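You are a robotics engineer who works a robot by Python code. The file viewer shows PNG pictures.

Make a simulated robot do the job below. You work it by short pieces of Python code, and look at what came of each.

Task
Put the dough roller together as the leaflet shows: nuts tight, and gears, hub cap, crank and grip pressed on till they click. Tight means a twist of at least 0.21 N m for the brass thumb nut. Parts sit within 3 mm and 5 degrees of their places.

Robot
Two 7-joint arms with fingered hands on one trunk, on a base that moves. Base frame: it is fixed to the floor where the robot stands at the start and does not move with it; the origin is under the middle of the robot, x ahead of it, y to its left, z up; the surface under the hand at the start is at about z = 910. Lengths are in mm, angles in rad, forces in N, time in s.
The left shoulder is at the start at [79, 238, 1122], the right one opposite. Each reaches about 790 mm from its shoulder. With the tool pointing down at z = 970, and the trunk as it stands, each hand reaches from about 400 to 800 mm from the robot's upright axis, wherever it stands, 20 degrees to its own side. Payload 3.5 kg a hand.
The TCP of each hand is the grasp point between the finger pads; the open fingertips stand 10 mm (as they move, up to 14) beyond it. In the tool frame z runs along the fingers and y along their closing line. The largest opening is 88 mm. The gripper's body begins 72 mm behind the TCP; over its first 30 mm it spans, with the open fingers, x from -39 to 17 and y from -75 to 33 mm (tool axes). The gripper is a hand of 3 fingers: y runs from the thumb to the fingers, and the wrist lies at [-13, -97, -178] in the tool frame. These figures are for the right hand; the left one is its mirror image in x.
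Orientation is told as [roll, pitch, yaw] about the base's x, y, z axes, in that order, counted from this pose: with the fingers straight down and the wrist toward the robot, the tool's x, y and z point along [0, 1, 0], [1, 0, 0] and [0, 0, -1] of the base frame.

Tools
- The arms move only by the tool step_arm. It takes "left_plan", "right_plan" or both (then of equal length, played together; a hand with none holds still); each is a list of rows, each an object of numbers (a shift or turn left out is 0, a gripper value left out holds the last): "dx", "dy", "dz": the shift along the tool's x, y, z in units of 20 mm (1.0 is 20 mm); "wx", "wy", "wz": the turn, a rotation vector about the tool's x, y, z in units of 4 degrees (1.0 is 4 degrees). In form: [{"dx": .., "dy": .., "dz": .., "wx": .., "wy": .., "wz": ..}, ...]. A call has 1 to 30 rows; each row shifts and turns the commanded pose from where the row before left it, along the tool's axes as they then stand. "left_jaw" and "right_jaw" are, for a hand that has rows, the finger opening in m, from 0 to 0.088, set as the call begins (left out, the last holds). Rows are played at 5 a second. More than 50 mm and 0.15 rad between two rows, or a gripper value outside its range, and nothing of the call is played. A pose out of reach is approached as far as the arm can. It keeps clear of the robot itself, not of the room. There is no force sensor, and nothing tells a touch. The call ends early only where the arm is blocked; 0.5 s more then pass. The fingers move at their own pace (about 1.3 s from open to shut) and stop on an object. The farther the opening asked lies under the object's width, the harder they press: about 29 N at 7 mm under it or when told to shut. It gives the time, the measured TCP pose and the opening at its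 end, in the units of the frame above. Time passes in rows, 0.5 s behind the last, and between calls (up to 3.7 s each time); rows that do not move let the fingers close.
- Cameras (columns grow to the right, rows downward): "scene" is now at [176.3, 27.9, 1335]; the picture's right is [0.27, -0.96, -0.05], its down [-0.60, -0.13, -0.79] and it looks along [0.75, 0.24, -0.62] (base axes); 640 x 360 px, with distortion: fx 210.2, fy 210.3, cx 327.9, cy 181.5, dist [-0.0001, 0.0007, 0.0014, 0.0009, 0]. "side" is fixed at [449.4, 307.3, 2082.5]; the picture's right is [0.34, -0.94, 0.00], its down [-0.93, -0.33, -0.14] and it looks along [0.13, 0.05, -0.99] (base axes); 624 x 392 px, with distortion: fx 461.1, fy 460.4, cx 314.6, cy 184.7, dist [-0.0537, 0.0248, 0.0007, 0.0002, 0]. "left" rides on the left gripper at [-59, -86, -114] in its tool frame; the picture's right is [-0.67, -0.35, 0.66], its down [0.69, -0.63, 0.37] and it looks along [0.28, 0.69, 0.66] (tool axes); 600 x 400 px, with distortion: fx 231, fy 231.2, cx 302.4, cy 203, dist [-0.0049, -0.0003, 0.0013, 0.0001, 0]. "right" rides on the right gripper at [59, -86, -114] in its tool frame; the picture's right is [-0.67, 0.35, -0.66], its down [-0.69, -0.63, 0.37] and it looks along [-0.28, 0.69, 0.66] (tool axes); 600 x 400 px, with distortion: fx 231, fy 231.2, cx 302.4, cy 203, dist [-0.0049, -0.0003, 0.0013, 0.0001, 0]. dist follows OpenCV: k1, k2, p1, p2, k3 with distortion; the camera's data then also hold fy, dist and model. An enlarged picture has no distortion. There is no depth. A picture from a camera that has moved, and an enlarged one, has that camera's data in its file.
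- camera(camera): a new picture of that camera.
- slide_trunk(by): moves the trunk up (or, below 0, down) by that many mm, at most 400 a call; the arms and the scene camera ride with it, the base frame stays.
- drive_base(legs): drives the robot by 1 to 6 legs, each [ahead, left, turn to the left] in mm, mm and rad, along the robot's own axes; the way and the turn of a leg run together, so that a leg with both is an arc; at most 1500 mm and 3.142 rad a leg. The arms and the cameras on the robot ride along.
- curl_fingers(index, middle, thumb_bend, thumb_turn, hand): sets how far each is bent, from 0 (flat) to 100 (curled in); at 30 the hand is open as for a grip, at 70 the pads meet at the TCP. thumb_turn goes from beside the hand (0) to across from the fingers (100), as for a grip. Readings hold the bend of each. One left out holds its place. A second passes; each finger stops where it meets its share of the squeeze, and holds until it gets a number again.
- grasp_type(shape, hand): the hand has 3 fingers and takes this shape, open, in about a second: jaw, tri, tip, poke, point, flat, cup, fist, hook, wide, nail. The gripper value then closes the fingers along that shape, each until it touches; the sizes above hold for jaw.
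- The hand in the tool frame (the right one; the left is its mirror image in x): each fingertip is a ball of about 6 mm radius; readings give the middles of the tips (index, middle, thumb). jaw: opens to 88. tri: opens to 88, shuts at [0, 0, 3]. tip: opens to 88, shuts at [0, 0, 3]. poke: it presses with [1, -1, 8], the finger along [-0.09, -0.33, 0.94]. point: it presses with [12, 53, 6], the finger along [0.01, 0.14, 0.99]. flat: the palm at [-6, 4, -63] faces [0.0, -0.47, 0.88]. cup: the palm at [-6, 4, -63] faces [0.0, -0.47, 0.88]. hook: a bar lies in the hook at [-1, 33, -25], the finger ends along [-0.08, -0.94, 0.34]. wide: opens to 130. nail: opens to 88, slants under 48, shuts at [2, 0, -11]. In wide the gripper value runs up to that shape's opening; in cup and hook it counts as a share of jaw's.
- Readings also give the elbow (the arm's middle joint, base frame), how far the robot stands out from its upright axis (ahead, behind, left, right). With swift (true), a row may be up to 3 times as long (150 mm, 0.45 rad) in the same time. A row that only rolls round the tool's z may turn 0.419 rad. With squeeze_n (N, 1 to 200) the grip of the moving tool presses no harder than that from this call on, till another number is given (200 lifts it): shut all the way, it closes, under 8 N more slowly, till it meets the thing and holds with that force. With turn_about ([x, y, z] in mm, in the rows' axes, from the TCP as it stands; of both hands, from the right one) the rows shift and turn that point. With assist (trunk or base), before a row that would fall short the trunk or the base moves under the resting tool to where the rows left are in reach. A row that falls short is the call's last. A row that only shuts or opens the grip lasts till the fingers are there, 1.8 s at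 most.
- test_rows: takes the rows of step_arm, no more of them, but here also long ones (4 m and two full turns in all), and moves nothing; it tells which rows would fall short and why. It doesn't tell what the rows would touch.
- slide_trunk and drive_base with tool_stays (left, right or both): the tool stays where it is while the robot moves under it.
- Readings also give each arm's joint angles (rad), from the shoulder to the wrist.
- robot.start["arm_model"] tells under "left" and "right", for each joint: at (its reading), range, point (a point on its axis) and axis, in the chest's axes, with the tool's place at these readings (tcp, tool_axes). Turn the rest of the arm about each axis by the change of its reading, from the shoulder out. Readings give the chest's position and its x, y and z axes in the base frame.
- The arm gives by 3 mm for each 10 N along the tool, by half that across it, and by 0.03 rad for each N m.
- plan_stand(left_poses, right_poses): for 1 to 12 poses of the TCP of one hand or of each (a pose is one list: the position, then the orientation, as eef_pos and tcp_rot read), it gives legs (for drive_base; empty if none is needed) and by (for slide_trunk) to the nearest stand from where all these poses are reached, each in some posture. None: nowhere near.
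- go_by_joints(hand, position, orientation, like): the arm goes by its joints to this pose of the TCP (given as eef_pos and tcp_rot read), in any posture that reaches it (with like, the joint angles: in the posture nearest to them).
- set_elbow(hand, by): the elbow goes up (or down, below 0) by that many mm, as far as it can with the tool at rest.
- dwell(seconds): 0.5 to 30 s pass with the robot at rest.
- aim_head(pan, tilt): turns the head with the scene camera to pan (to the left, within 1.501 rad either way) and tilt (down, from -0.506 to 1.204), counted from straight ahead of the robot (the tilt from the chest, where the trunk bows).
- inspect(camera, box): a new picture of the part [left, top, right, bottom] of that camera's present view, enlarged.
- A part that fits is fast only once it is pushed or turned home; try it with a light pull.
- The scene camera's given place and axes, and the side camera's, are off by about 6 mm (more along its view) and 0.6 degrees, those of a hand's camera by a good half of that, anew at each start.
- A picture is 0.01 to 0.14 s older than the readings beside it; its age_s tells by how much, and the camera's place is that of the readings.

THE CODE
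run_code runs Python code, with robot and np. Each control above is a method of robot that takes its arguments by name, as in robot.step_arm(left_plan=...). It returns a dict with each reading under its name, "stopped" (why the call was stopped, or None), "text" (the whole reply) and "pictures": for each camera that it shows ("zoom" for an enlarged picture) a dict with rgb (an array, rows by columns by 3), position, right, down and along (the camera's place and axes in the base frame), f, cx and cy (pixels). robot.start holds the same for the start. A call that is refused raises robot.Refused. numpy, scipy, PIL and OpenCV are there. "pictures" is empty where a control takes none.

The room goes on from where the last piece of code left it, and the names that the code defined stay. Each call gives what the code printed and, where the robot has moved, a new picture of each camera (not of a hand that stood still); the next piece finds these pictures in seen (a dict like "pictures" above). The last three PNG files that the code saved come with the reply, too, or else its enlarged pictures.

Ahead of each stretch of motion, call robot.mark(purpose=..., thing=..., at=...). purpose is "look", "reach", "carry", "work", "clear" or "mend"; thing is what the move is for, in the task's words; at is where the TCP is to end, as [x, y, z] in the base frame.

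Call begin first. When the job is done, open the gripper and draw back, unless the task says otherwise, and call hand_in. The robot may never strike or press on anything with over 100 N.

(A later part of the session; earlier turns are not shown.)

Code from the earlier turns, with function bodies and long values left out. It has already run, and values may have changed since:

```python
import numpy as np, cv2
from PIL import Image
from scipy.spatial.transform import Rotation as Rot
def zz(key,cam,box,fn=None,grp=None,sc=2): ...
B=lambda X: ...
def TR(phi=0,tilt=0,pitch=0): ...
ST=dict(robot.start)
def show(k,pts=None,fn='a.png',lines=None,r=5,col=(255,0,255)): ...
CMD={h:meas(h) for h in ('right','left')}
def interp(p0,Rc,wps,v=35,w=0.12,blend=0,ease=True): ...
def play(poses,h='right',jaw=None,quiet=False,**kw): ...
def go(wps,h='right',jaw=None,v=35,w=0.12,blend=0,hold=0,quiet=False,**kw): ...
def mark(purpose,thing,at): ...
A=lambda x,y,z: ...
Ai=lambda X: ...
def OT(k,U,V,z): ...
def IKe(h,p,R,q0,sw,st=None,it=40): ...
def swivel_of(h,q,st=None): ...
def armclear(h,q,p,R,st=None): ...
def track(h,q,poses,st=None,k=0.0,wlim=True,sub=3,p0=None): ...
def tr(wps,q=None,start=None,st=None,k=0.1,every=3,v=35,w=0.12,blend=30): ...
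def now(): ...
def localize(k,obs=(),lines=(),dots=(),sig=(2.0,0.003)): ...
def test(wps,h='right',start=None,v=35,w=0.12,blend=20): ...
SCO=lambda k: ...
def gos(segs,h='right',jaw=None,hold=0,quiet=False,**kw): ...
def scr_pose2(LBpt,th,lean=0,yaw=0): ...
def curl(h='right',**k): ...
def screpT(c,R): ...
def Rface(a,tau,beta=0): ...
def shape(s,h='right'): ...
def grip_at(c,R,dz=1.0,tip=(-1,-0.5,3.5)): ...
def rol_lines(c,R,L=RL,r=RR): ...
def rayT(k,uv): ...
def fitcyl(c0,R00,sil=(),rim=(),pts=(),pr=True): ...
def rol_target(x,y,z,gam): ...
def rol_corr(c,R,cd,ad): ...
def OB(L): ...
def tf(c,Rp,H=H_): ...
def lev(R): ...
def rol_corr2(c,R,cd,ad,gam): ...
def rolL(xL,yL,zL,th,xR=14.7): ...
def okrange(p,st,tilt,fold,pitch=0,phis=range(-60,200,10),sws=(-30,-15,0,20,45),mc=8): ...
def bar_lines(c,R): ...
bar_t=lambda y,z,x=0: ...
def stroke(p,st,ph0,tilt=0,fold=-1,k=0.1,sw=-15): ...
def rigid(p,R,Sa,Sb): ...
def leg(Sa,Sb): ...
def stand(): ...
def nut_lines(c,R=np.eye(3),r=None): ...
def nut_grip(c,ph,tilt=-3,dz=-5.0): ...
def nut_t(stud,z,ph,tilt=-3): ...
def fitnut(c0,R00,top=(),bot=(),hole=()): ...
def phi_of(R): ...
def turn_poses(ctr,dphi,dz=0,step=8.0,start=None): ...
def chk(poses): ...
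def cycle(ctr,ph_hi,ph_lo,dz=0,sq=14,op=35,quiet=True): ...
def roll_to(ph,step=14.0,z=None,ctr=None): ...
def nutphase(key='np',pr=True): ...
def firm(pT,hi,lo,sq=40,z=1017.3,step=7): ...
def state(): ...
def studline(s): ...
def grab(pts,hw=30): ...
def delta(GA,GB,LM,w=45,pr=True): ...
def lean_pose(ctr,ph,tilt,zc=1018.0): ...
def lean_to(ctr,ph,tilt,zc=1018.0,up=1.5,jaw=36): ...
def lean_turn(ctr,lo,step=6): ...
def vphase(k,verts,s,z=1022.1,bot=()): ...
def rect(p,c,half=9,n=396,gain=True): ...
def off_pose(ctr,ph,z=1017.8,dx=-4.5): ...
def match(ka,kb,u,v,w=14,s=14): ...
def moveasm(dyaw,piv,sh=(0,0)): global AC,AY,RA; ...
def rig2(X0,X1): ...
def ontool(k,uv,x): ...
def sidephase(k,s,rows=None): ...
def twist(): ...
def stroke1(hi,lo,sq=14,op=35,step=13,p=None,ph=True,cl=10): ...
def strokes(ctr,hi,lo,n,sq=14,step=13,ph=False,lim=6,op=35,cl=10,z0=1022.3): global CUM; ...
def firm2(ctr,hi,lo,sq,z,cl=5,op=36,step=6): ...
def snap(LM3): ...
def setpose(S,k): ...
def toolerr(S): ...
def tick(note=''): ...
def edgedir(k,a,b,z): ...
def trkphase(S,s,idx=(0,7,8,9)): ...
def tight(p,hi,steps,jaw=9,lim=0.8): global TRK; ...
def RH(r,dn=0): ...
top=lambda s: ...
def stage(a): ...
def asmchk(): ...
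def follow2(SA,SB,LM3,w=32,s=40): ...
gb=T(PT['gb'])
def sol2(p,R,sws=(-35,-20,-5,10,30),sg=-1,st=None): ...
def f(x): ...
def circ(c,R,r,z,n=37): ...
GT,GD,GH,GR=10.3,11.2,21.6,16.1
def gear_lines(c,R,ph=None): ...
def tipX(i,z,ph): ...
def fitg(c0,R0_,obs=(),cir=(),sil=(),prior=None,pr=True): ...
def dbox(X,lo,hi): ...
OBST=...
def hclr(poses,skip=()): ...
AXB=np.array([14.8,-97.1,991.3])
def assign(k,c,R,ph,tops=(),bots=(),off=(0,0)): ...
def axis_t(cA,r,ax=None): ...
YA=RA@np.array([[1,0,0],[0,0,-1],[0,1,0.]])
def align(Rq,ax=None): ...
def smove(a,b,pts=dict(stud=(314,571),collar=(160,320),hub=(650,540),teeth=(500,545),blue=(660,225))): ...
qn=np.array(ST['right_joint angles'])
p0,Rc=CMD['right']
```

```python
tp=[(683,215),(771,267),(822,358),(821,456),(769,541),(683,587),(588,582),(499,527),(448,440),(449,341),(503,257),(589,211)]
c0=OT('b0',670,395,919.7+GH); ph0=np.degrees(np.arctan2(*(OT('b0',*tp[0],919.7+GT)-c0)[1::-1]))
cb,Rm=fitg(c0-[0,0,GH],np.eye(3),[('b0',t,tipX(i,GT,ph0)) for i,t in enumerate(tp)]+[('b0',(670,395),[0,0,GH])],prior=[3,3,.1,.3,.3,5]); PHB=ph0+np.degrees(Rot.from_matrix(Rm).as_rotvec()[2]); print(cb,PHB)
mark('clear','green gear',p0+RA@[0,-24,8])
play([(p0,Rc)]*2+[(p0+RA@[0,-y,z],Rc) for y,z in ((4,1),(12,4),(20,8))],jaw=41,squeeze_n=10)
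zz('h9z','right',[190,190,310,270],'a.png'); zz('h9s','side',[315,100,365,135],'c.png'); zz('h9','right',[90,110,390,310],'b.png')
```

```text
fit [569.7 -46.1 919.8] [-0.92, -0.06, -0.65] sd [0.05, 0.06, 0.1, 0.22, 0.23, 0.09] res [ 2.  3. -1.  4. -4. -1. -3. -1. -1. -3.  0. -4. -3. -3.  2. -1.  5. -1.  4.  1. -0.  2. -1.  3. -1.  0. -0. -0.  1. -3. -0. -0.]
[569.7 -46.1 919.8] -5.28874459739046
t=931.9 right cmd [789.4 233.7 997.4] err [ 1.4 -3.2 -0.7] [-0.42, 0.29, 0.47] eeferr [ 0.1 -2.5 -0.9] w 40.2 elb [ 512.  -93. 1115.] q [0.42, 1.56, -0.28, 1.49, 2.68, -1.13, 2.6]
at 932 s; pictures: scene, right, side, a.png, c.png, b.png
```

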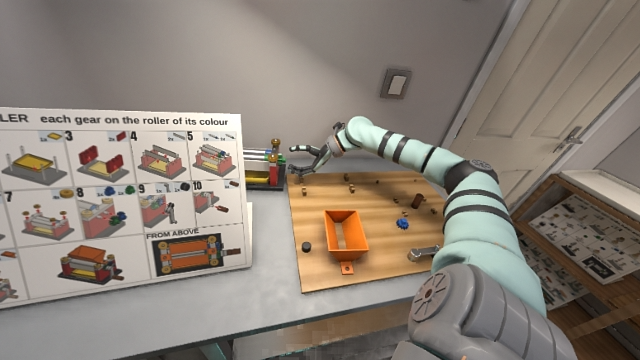

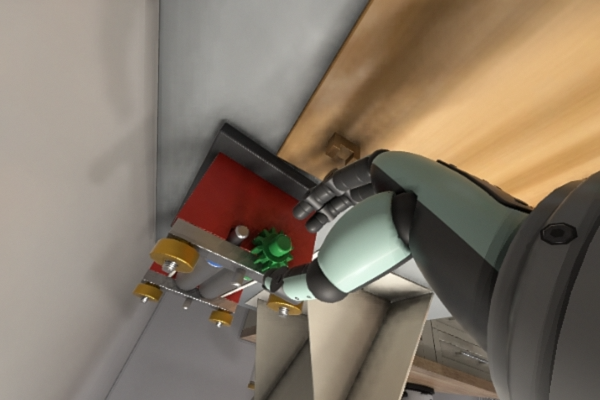

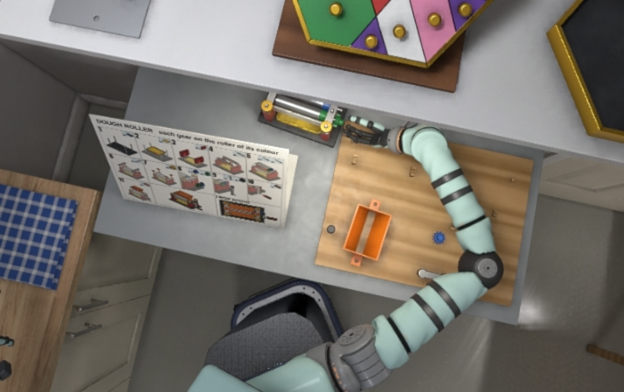

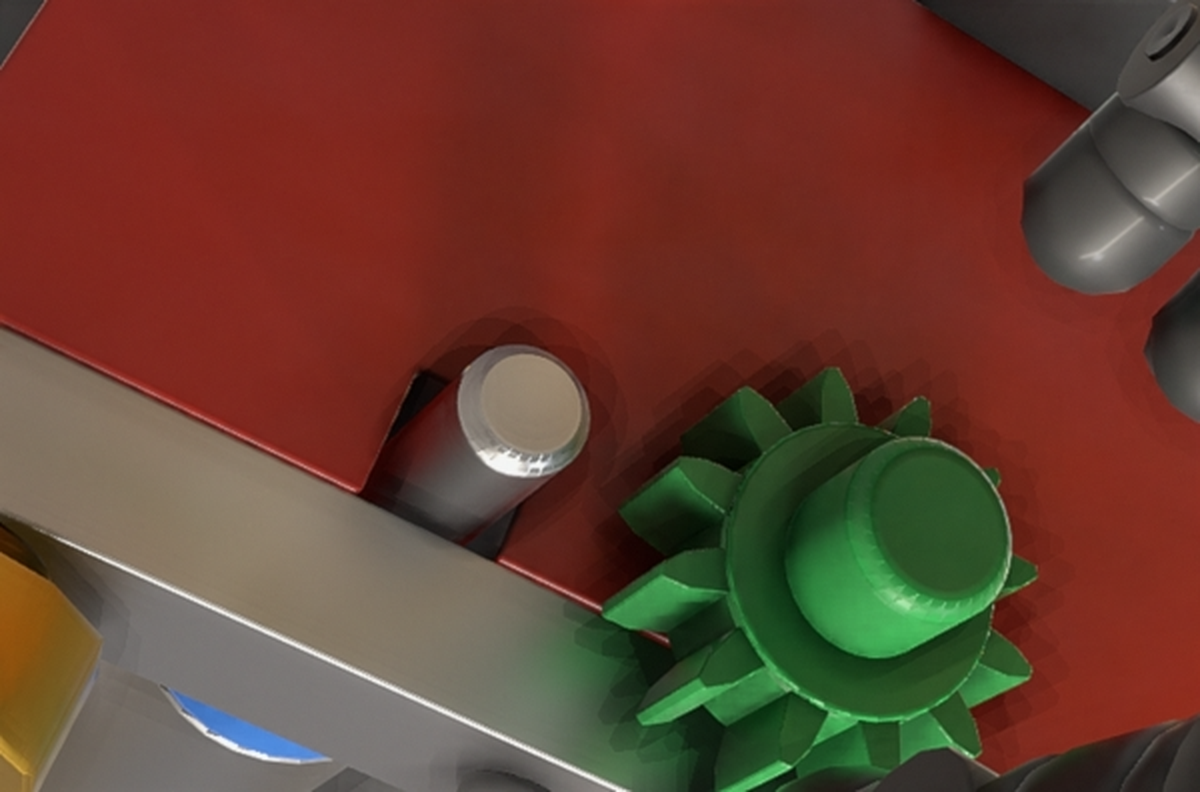

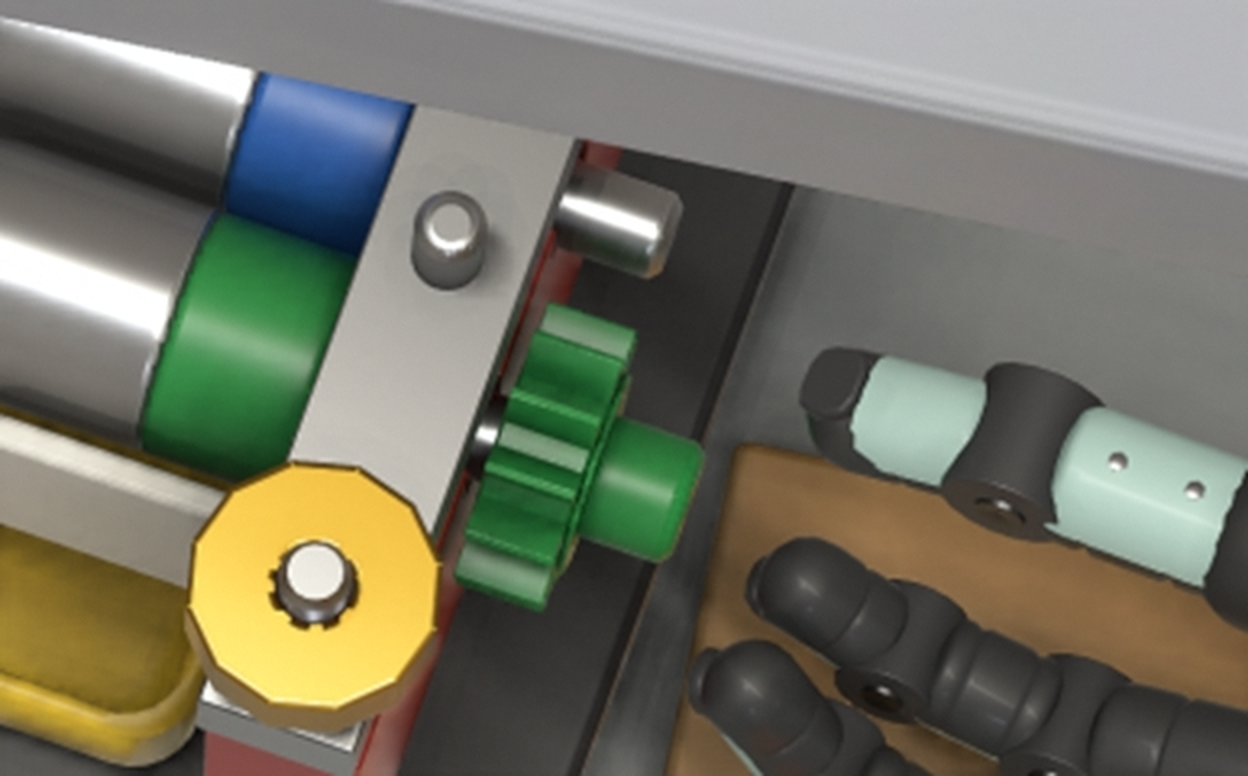

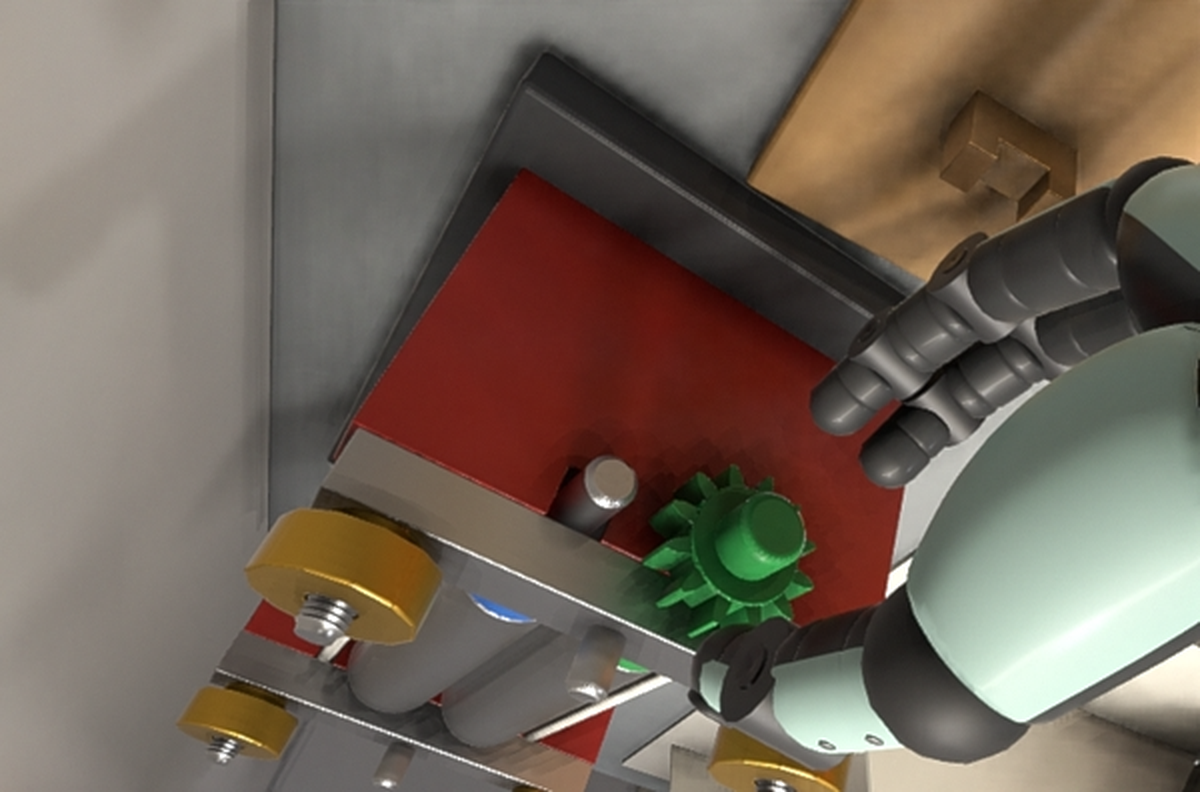

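```python
localize('h9z',obs=[('h9z',(530,402),A(*AXB)),('h9',(524,168),A(55,-84.3,927.6)),('h9',(355,424),A(55,-84.3,997.6)),('h9',(318,634),top('RR')),('h9',(218,757),top('RL')),('h9',(585,692),A(0,-74.6,1019.6))],sig=(3,0.005))
def onplane(k,uv,y):
    o,d=rayT(k,uv); t=(y-Ai(o)[1])/(RA.T@d)[1]; return Ai(o+t*d)
tps=[(833,369),(748,388),(679,459),(660,574),(701,681),(783,762),(977,757),(1030,675),(1036,575),(996,471),(924,398)]
Xs=np.array([onplane('h9z',t,-96.7) for t in tps]); cc=np.array([-14.4,-86.4,991.]); an=np.degrees(np.arctan2(Xs[:,2]-991,Xs[:,0]+14.4)); print(an.round(0))
ph0=np.degrees(np.angle(np.exp(1j*np.radians(an*12)).mean()))/12
ob=assign('h9z',A(*cc),YA,ph0,tops=tps,bots=[(620,512),(603,614),(639,718),(682,437)])+[('h9z',(937,520),[0,0,GH])]
cG,RG=fitg(A(*cc),YA,ob,prior=[2,2,2,2,2,5]); PG=ph0+np.degrees(Rot.from_matrix(YA.T@RG).as_rotvec()[2]); print(Ai(cG),PG,(RA.T@RG[:,2]*100).round(1))
phb=PHB+45; Rg=TR(phb,0); pg=cb+[0,0,6.2]-Rg@[-1.5,0,3]
p0,Rc=CMD['right']
wp=[(p0+RA@[-10,-36,14],Rc@Rot.from_rotvec(0.15*Rot.from_matrix(Rc.T@Rg).as_rotvec()).as_matrix()),(pg+[10,10,58],Rg),(pg+[0,0,34],Rg)]
test(wp); tr(wp+[(pg,Rg)],every=5); hclr(interp(p0,Rc,wp,blend=20))
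```

```text
loc [-0.7  2.3 -0.4] [0.36, 0.33, 0.11] res [ 1. -1.  3. -0.  2.  4. -4.  1.  0.  2. -3. -5.]
[ -61.  -33.   -4.   26.   53.   81.  142.  174. -155. -121.  -91.]
fit [793.9 269.2 992. ] [0.56, 0.42, 0.8] sd [0.06, 0.2, 0.12, 0.17, 0.09, 0.17] res [ 0.  1. -5.  2. -0.  3.  2. -5. -1.  1.  2.  1.  0. -3.  0. -1.  1. -3.  2.  3.  1.  3. -1. -4. -2. -2. -1.  2.  1.  1.  1.  2.  1. -1.  1.  0.  0.  0.]
[-13.  -87.5 992. ] -5.0028622960374465 [   1.4 -100.    -0.9]
26 rows: every row is in reach | hand clr 64
    k 0.0 e0.00 st0.14 c17 [-0.4, 0.7, 1.3, 2.2, 2.2, -2.1, 0.5]
    k 0.1 e0.00 st0.13 c15 [-0.4, 0.7, 1.3, 2.2, 2.2, -2.1, 0.4]
    k 0.3 e0.00 st0.14 c26 [-0.5, 0.8, 1.3, 2.2, 2.2, -1.9, 0.4]
   0 [787. 229. 999.] [0.43, 1.55, -0.27, 1.48, 2.65, -1.16, 2.58] e 0.0 sw 0 elb [ 512.  -96. 1108.] clr 64
   5 [ 757.  178. 1009.] [0.24, 1.59, -0.01, 1.46, 2.64, -1.46, 2.17] e 0.0 sw -2 elb [ 496. -112. 1119.] clr 89
   10 [ 709.  121. 1003.] [-0.13, 1.51, 0.48, 1.6, 2.48, -1.66, 1.81] e 0.0 sw -9 elb [ 461. -142. 1106.] clr 106
   15 [662.  64. 997.] [-0.31, 1.31, 0.84, 1.83, 2.31, -1.88, 1.46] e 0.0 sw -22 elb [ 417. -165. 1065.] clr 65
   20 [614.   7. 991.] [-0.42, 1.06, 1.11, 2.07, 2.22, -2.02, 0.98] e 0.0 sw -34 elb [ 357. -176. 1017.] clr 17
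   25 [569. -45. 946.] [-0.44, 0.69, 1.24, 2.22, 2.15, -2.06, 0.38] e 0.0 sw -45 elb [ 280. -152.  946.] clr 17
   26 [569. -45. 929.] [-0.43, 0.65, 1.21, 2.22, 2.1, -2.03, 0.33] e 0.0 sw -45 elb [ 273. -145.  936.] clr 4
   maxerr 0.0 maxstep 0.13 minclr 4
{'board': 31, 'table': 41, 'hopper': 67, 'grip': 80, 'crank': 56, 'crad': 15, 'crad2': 42, 'crad1': 30, 'asm': 47, 'plate': 50, 'wall': 64}
at 932 s; pictures: scene, side
```

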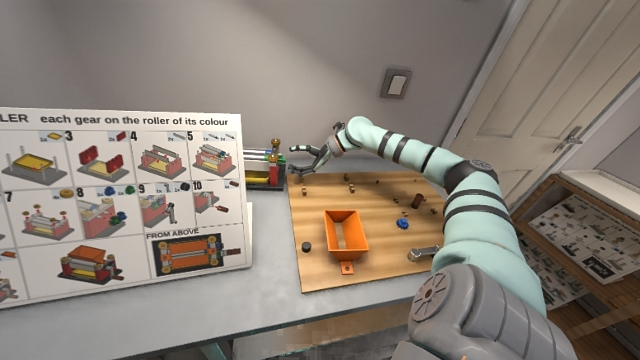

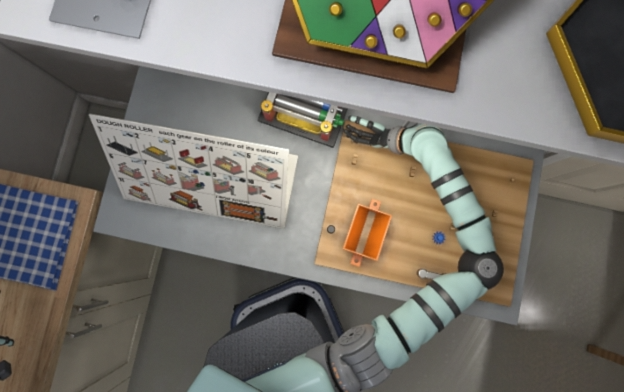

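```python
import inspect as _i
print(cb,PHB,phb,pg)
print(OBST)
robot.camera(camera='scene')
p=robot.camera(camera='scene')['pictures']['scene']; Image.fromarray(p['rgb']).resize((1280,720),Image.LANCZOS).save('a.png')
p=robot.camera(camera='side')['pictures']['side']; Image.fromarray(p['rgb']).resize((1248,784),Image.LANCZOS).save('b.png')
p=robot.camera(camera='right')['pictures']['right']; Image.fromarray(p['rgb']).resize((1200,800),Image.LANCZOS).save('c.png')
```

```text
[569.7 -46.1 919.8] -5.28874459739046 39.71125540260954 [568.8 -44.9 929. ]
{'board': ((440, -253, 900), (818, 243, 920)), 'table': ((396, -281, 880), (924, 900, 910)), 'hopper': ((482, 85, 919), (608, 186, 964)), 'grip': ((622, -137, 919), (645, -115, 965)), 'crank': ((464, -82, 919), (487, -8, 956)), 'crad': ((767, 195, 919), (793, 206, 936)), 'crad2': ((708, 44, 919), (795, 60, 936)), 'crad1': ((708, 195, 919), (735, 206, 936))}
at 932 s; pictures: a.png, b.png, c.png
```

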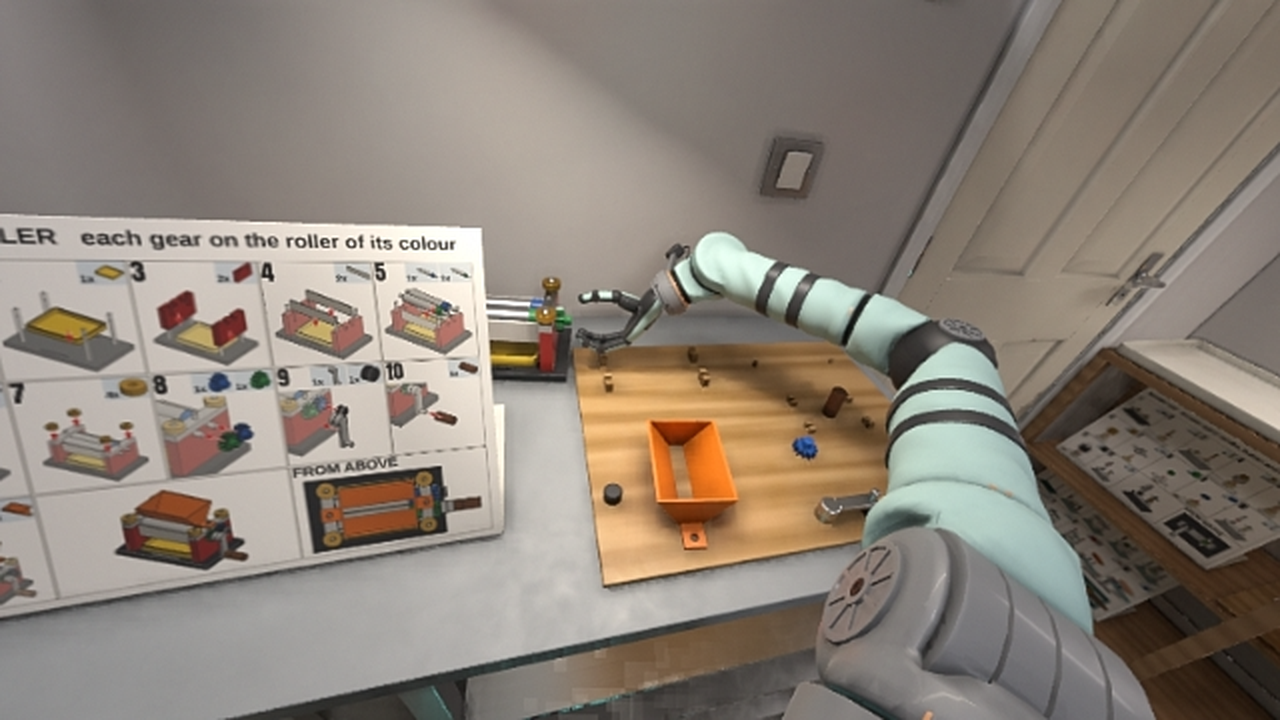

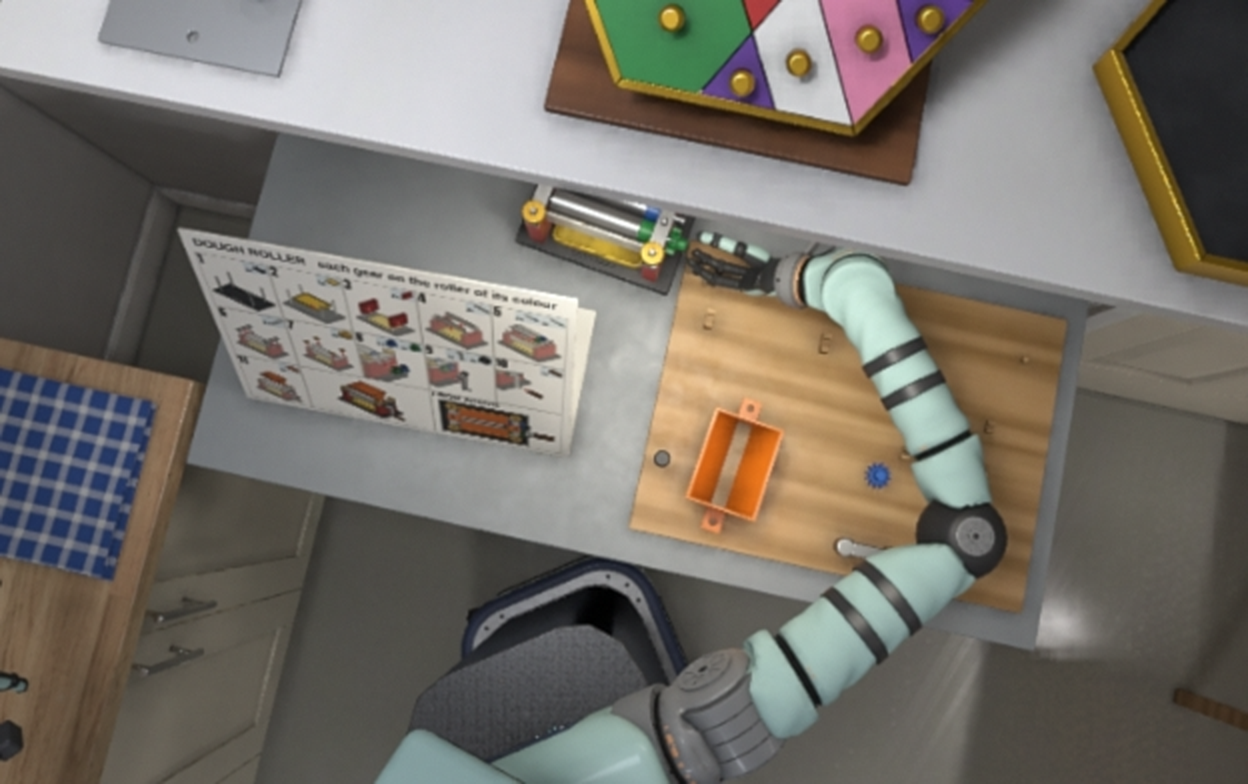

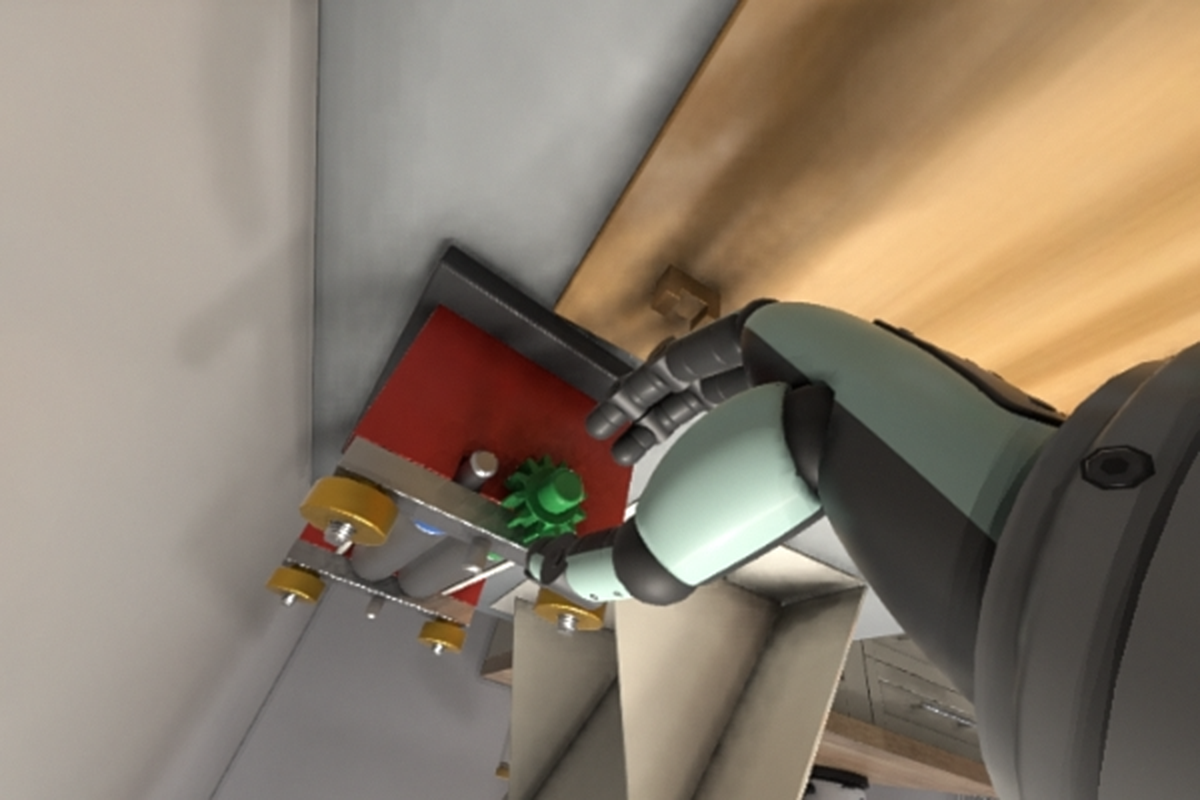

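```python
for d in (-15,15,45,75):
    ph_=PHB+d; Rg_=TR(ph_,0); pg_=cb+[0,0,6.2]-Rg_@np.array([-1.5,0,3])
    w_=[wp[0],(pg_+[10,10,58],Rg_),(pg_+[0,0,34],Rg_)]
    print('phi',ph_); tr(w_,k=0.0,every=4)
```

```text
phi -20.288744597390462
   0 [787. 229. 999.] [0.44, 1.55, -0.28, 1.48, 2.66, -1.15, 2.57] e 0.0 sw 1 elb [ 512.  -96. 1110.] clr 64
   4 [ 765.  188. 1010.] [0.33, 1.65, -0.16, 1.46, 2.69, -1.37, 2.26] e 0.0 sw 3 elb [ 500. -107. 1136.] clr 79
   8 [ 715.  127. 1004.] [-0.37, 1.69, 0.57, 1.65, 2.47, -1.52, 2.18] e 0.0 sw 4 elb [ 459. -139. 1161.] clr 137
   12 [664.  66. 998.] [-0.55, 1.48, 0.93, 1.95, 2.2, -1.87, 2.22] e 0.0 sw -8 elb [ 416. -170. 1124.] clr 122
   16 [614.   6. 991.] [-0.66, 1.23, 1.12, 2.28, 1.98, -2.1, 2.07] e 0.0 sw -16 elb [ 357. -193. 1085.] clr 85
   20 [570. -45. 963.] [-1.13, 1.04, 1.23, 2.5, 1.5, -1.6, 1.7] e 0.0 sw 0 elb [ 256. -209. 1135.] clr 145
   maxerr 0.004 maxstep 0.32 minclr 64
phi 9.71125540260954
   0 [787. 229. 999.] [0.43, 1.55, -0.28, 1.48, 2.66, -1.16, 2.57] e 0.0 sw 1 elb [ 512.  -96. 1110.] clr 64
   4 [ 765.  188. 1010.] [0.33, 1.63, -0.15, 1.46, 2.69, -1.38, 2.23] e 0.0 sw 3 elb [ 501. -107. 1132.] clr 79
   8 [ 721.  134. 1005.] [-0.3, 1.7, 0.45, 1.59, 2.56, -1.45, 1.95] e 0.0 sw 6 elb [ 465. -135. 1160.] clr 137
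   12 [676.  81. 999.] [-0.47, 1.47, 0.83, 1.83, 2.27, -1.73, 1.86] e 0.0 sw -9 elb [ 424. -166. 1117.] clr 117
   16 [632.  28. 993.] [-0.54, 1.23, 1.06, 2.1, 2.08, -1.92, 1.62] e 0.0 sw -21 elb [ 371. -186. 1070.] clr 70
   20 [587. -25. 987.] [-0.52, 0.89, 1.23, 2.35, 1.94, -2.04, 1.16] e 0.0 sw -36 elb [ 304. -180.  998.] clr 50
   22 [569. -45. 963.] [-0.49, 0.71, 1.25, 2.4, 1.88, -2.06, 0.97] e 0.0 sw -42 elb [ 273. -159.  956.] clr 48
   maxerr 0.0 maxstep 0.24 minclr 45
phi 39.71125540260954
   0 [787. 229. 999.] [0.43, 1.55, -0.28, 1.48, 2.66, -1.16, 2.57] e 0.0 sw 1 elb [ 512.  -96. 1110.] clr 64
   4 [ 766.  189. 1010.] [0.34, 1.62, -0.15, 1.44, 2.69, -1.38, 2.22] e 0.0 sw 2 elb [ 502. -106. 1127.] clr 78
   8 [ 728.  144. 1006.] [-0.11, 1.69, 0.25, 1.52, 2.66, -1.43, 1.81] e 0.0 sw 6 elb [ 474. -129. 1150.] clr 130
   12 [ 690.   98. 1001.] [-0.34, 1.51, 0.67, 1.68, 2.43, -1.64, 1.6] e 0.0 sw -8 elb [ 441. -156. 1115.] clr 115
   16 [652.  53. 996.] [-0.42, 1.3, 0.91, 1.87, 2.28, -1.83, 1.33] e 0.0 sw -20 elb [ 401. -174. 1073.] clr 73
   20 [614.   7. 991.] [-0.44, 1.07, 1.11, 2.07, 2.22, -1.99, 0.96] e 0.0 sw -33 elb [ 355. -179. 1022.] clr 22
   24 [575. -39. 977.] [-0.41, 0.78, 1.29, 2.21, 2.24, -2.13, 0.51] e 0.0 sw -46 elb [ 303. -160.  960.] clr 19
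   25 [569. -45. 963.] [-0.41, 0.73, 1.28, 2.22, 2.22, -2.15, 0.47] e 0.0 sw -47 elb [ 293. -153.  948.] clr 24
   maxerr 0.0 maxstep 0.14 minclr 17
phi 69.71125540260954
   0 [787. 229. 999.] [0.43, 1.55, -0.28, 1.48, 2.66, -1.16, 2.57] e 0.0 sw 1 elb [ 512.  -96. 1110.] clr 64
   4 [ 767.  190. 1010.] [0.34, 1.6, -0.14, 1.43, 2.7, -1.39, 2.2] e 0.0 sw 1 elb [ 503. -106. 1124.] clr 77
   8 [ 734.  151. 1006.] [0.05, 1.61, 0.14, 1.46, 2.7, -1.49, 1.76] e 0.0 sw 1 elb [ 482. -125. 1126.] clr 119
   12 [ 701.  111. 1002.] [-0.16, 1.51, 0.46, 1.53, 2.6, -1.65, 1.42] e 0.0 sw -8 elb [ 459. -143. 1106.] clr 106
   16 [667.  71. 998.] [-0.25, 1.36, 0.72, 1.65, 2.51, -1.84, 1.12] e 0.0 sw -19 elb [ 432. -158. 1073.] clr 73
   20 [634.  31. 994.] [-0.3, 1.2, 0.92, 1.79, 2.49, -2.03, 0.8] e 0.0 sw -30 elb [ 402. -166. 1037.] clr 37
   24 [601.  -9. 990.] [-0.33, 1.03, 1.11, 1.93, 2.55, -2.23, 0.46] e 0.0 sw -40 elb [ 367. -167. 1001.] clr 1
   28 [568. -46. 963.] [-0.35, 0.82, 1.23, 2.02, 2.62, -2.39, 0.17] e 0.0 sw -47 elb [ 324. -157.  960.] clr -3
   maxerr 0.0 maxstep 0.12 minclr -10
at 932 s; pictures: none, as the robot has not moved
```

```python
zz('b0','scene',[380,185,440,235]); zz('b1','side',[420,215,470,255])
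ph_=PHB+15; Rg_=TR(ph_,0); pg_=cb+[0,0,6.2]-Rg_@np.array([-1.5,0,3])
tips={n:B(pg_+Rg_@np.array(x)) for n,x in dict(i=(5,26.5,3),m=(-9,26.5,3),t=(0,-26.5,3)).items()}
show('b0',tips,'a.png',gear_lines(cb,np.eye(3))); show('b1',tips,'b.png',gear_lines(cb,np.eye(3),PHB))
```

```text
at 932 s; pictures: a.png, b.png
```

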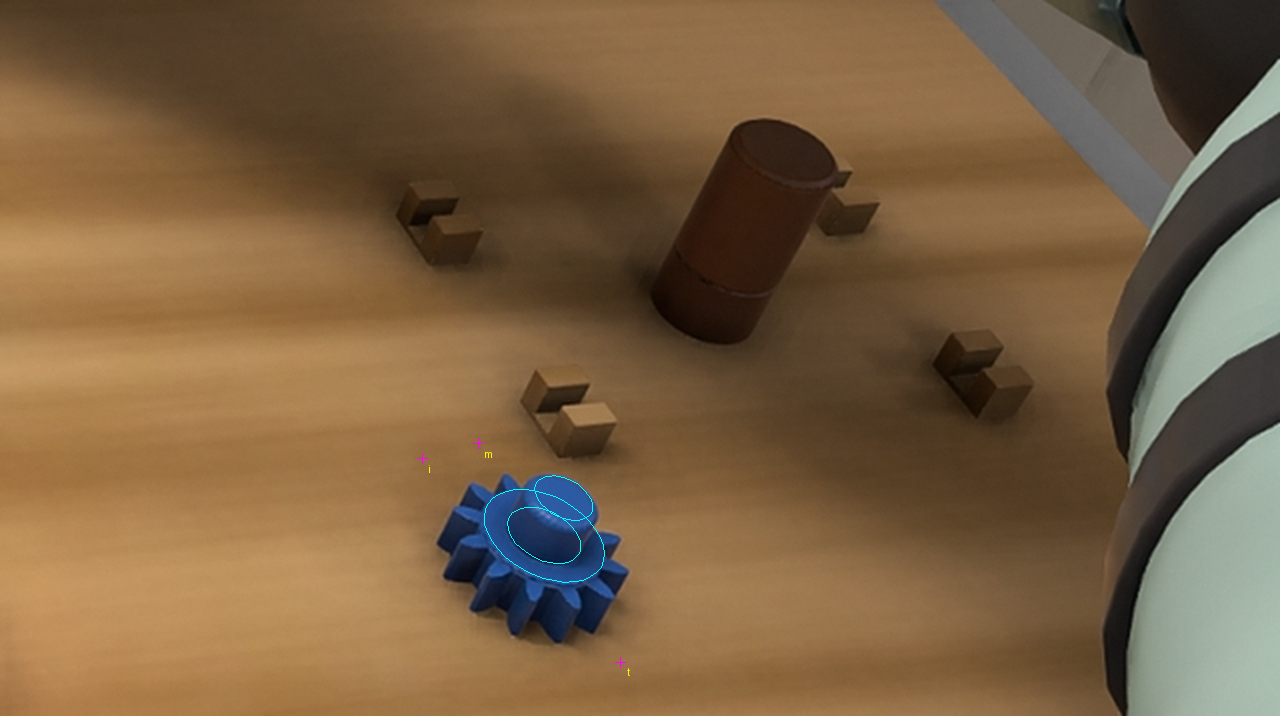

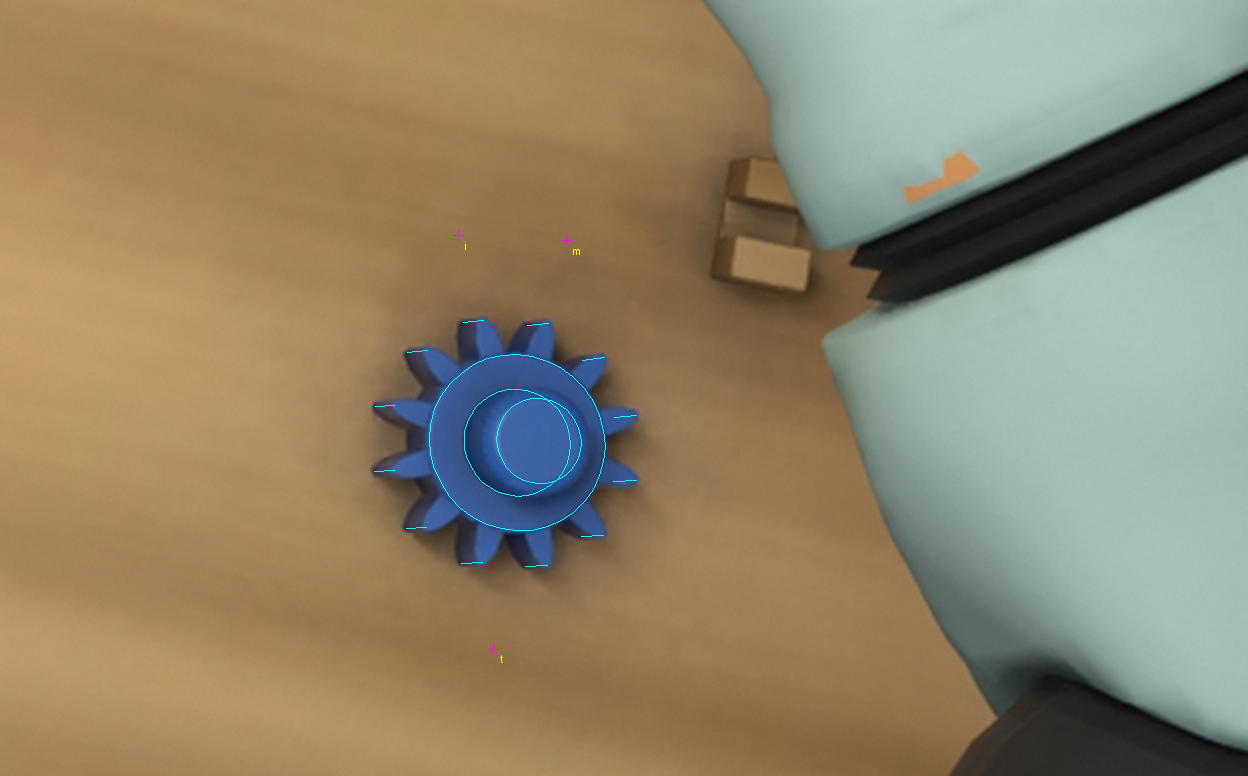

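```python
phb=PHB+15; Rg=TR(phb,0); pg=cb+[0,0,6.2]-Rg@np.array([-1.5,0,3])
wp=[wp[0],(pg+[10,12,58],Rg),(pg+[0,0,30],Rg)]
test(wp); hclr(interp(*CMD['right'],wp+[(pg,Rg)],v=35,w=0.12,blend=25))
```

```text
23 rows: every row is in reach | hand clr 64
    k 0.0 e0.00 st0.24 c42 [-0.5, 0.7, 1.2, 2.4, 1.9, -2.1, 1.0]
    k 0.1 e0.00 st0.16 c42 [-0.5, 0.7, 1.2, 2.4, 1.9, -2.0, 1.0]
    k 0.3 e0.00 st0.15 c50 [-0.6, 0.7, 1.2, 2.4, 1.8, -1.9, 0.9]
{'board': 17, 'table': 27, 'hopper': 63, 'grip': 55, 'crank': 33, 'crad': 15, 'crad2': 40, 'crad1': 30, 'asm': 47, 'plate': 50, 'wall': 64}
at 932 s; pictures: scene, side
```

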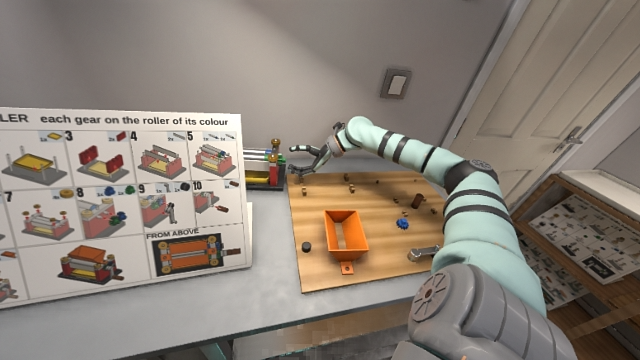

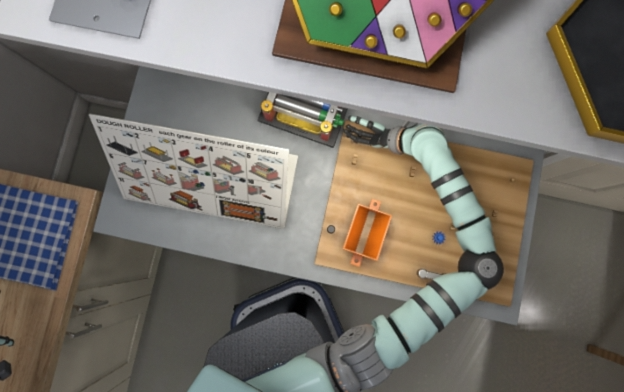

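```python
mark('reach','blue gear',pg)
go(wp,blend=25,jaw=41)
zz('b2','right',[215,185,335,275]); show('b2',None,'a.png',gear_lines(cb,np.eye(3),PHB))
print(ST['right_fingertips'] if 'right_fingertips' in ST else [k for k in ST if k.startswith('right')])
```

```text
t=936.9 right cmd [569.5 -44.6 959. ] err [ 2.6 -3.3  1.3] [-0.13, -0.24, 0.33] eeferr [ 0.4 -3.4  1. ] w 40.2 elb [ 282. -143.  936.] q [-0.4, 0.67, 1.27, 2.4, 1.93, -2.18, 0.97] 
[[4.6, 26.5, 2.4], [-9.2, 26.0, 5.0], [0.4, -27.7, 1.4]]
at 937 s; pictures: scene, right, side, a.png
```

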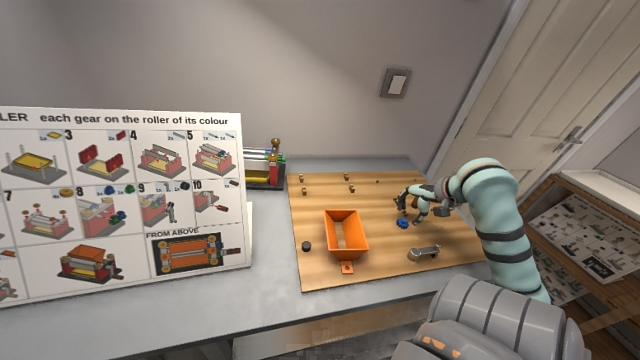

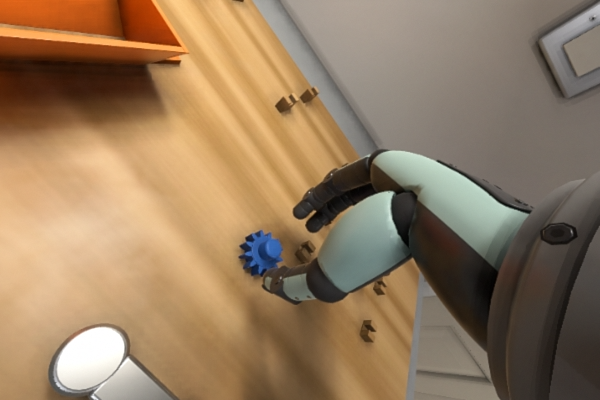

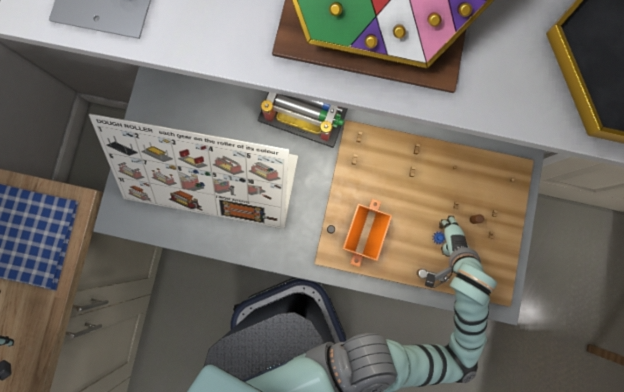

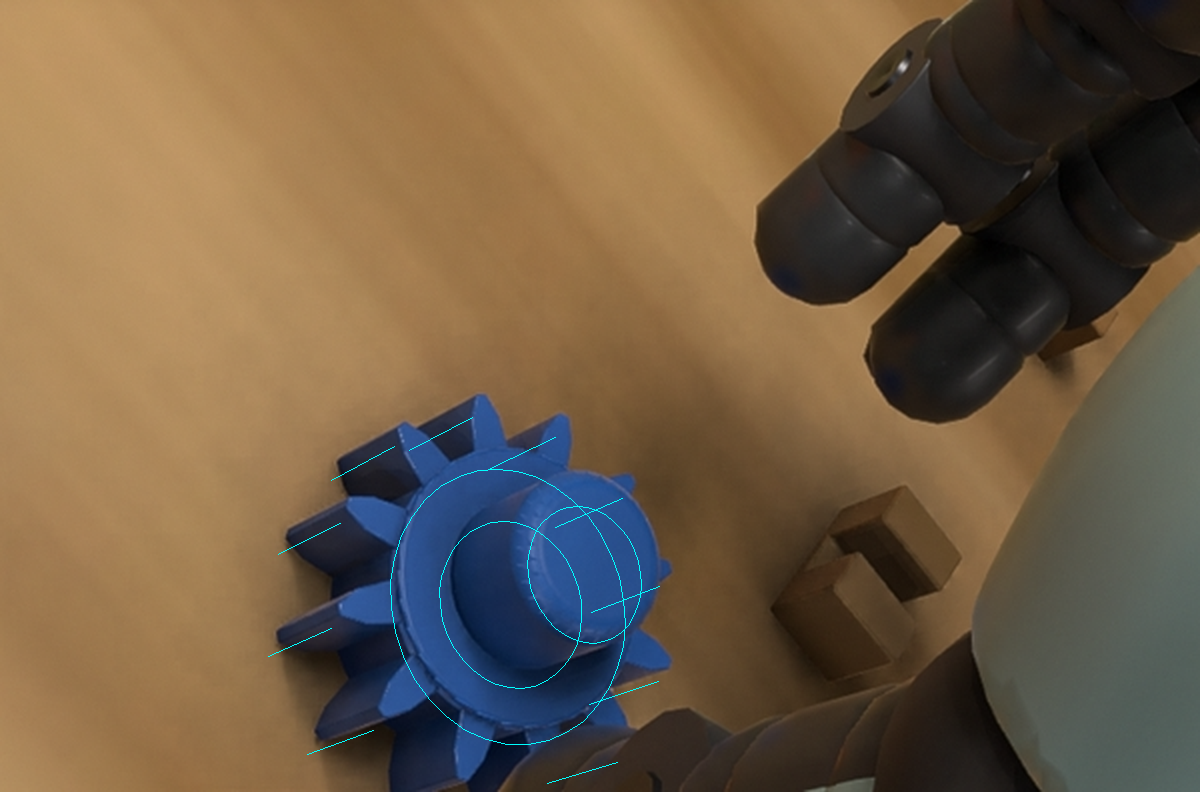

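```python
ob=assign('b2',cb,np.eye(3),PHB,[(403,424),(481,395),(563,415),(349,500),(341,607),(383,713),(460,781),(670,662),(670,568),(630,476)],[(337,462),(286,537),(277,638),(317,737)],off=(9,-22))
c1,R1=fitg(cb,np.eye(3),ob,prior=[5,5,1.0,0.05,0.05,5])
show('b2',None,'a.png',gear_lines(c1,R1,PHB))
pn,Rn=now(); print('now',pn,'gear in tool',Rn.T@(c1-pn))
zz('b3','side',[420,205,470,255]); show('b3',{n:B(pn+Rn@np.array(x)) for n,x in zip('imt',ST['right_fingertips'])},'b.png',gear_lines(cb,np.eye(3),PHB))
```

```text
fit [569.8 -44.8 922.6] [-0.0, 0.01, 0.38] sd [0.13, 0.05, 0.21, 0.05, 0.05, 0.09] res [-1.  1. -0.  1.  1.  1. -0.  3. -1.  2. -0. -1.  3. -3. -0.  1. -0. -2.  2.  2.  1. -2. -1. -2. -1. -0. -1. -0.  0.  0.  3. -0.  0.  0.]
now [572.1 -48.  960.3] gear in tool [ 3.6 -1.9 37.7]
at 937 s; pictures: a.png, b.png
```

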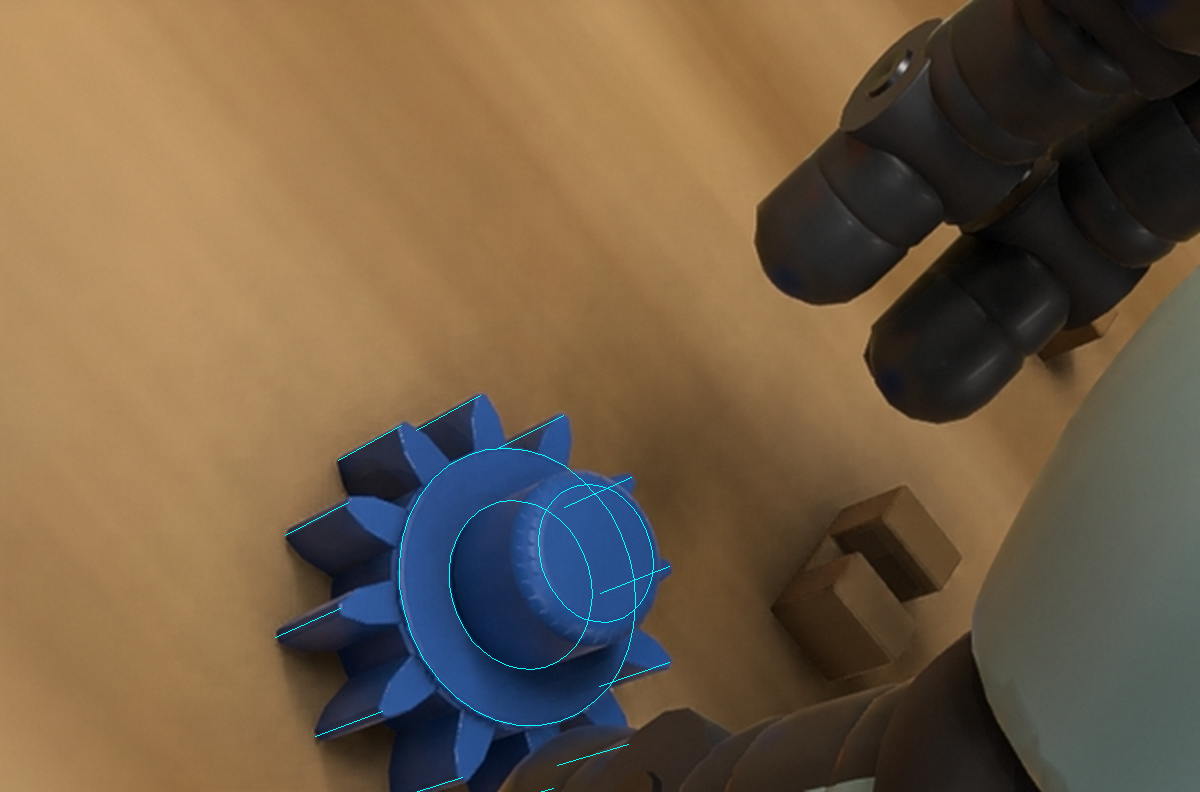

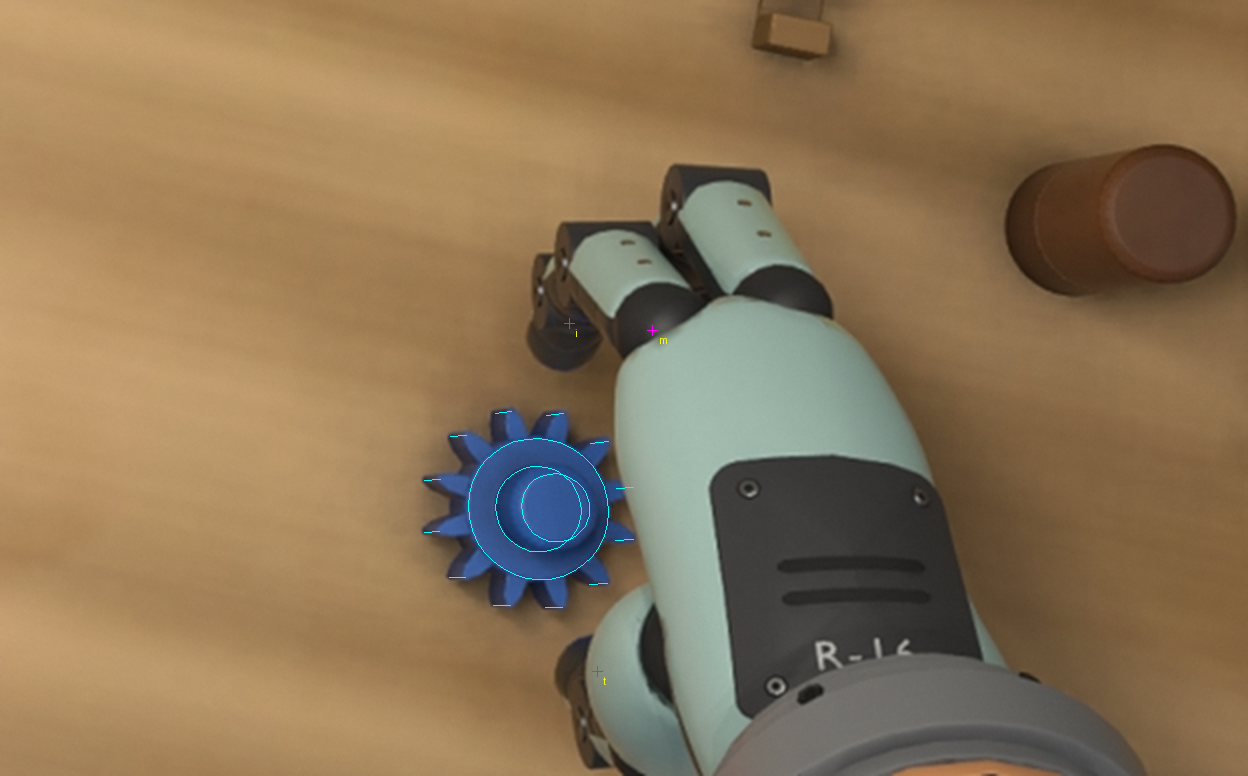

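```python
pc,Rc=CMD['right']
d=Rn@(np.array([3.0,-1.0,39.3])-np.array([-1.5,-0.4,12.0]))
go([(pc+[d[0],d[1],-10],Rc),(pc+d,Rc)],v=12,blend=4)
zz('b4','right',[235,190,335,265]); show('b4',None,'a.png',gear_lines(c1,R1,PHB))
zz('b5','scene',[380,190,440,235],'b.png')
```

```text
t=937.9 right cmd [568.2 -40.4 931.6] err [-0.3 -3.6  0.1] [-0.11, -0.16, 0.14] eeferr [-1.7 -3.   1. ] w 40.2 elb [ 274. -119.  911.] q [-0.35, 0.56, 1.21, 2.42, 1.83, -2.19, 0.9]
at 938 s; pictures: scene, right, side, a.png, b.png
```

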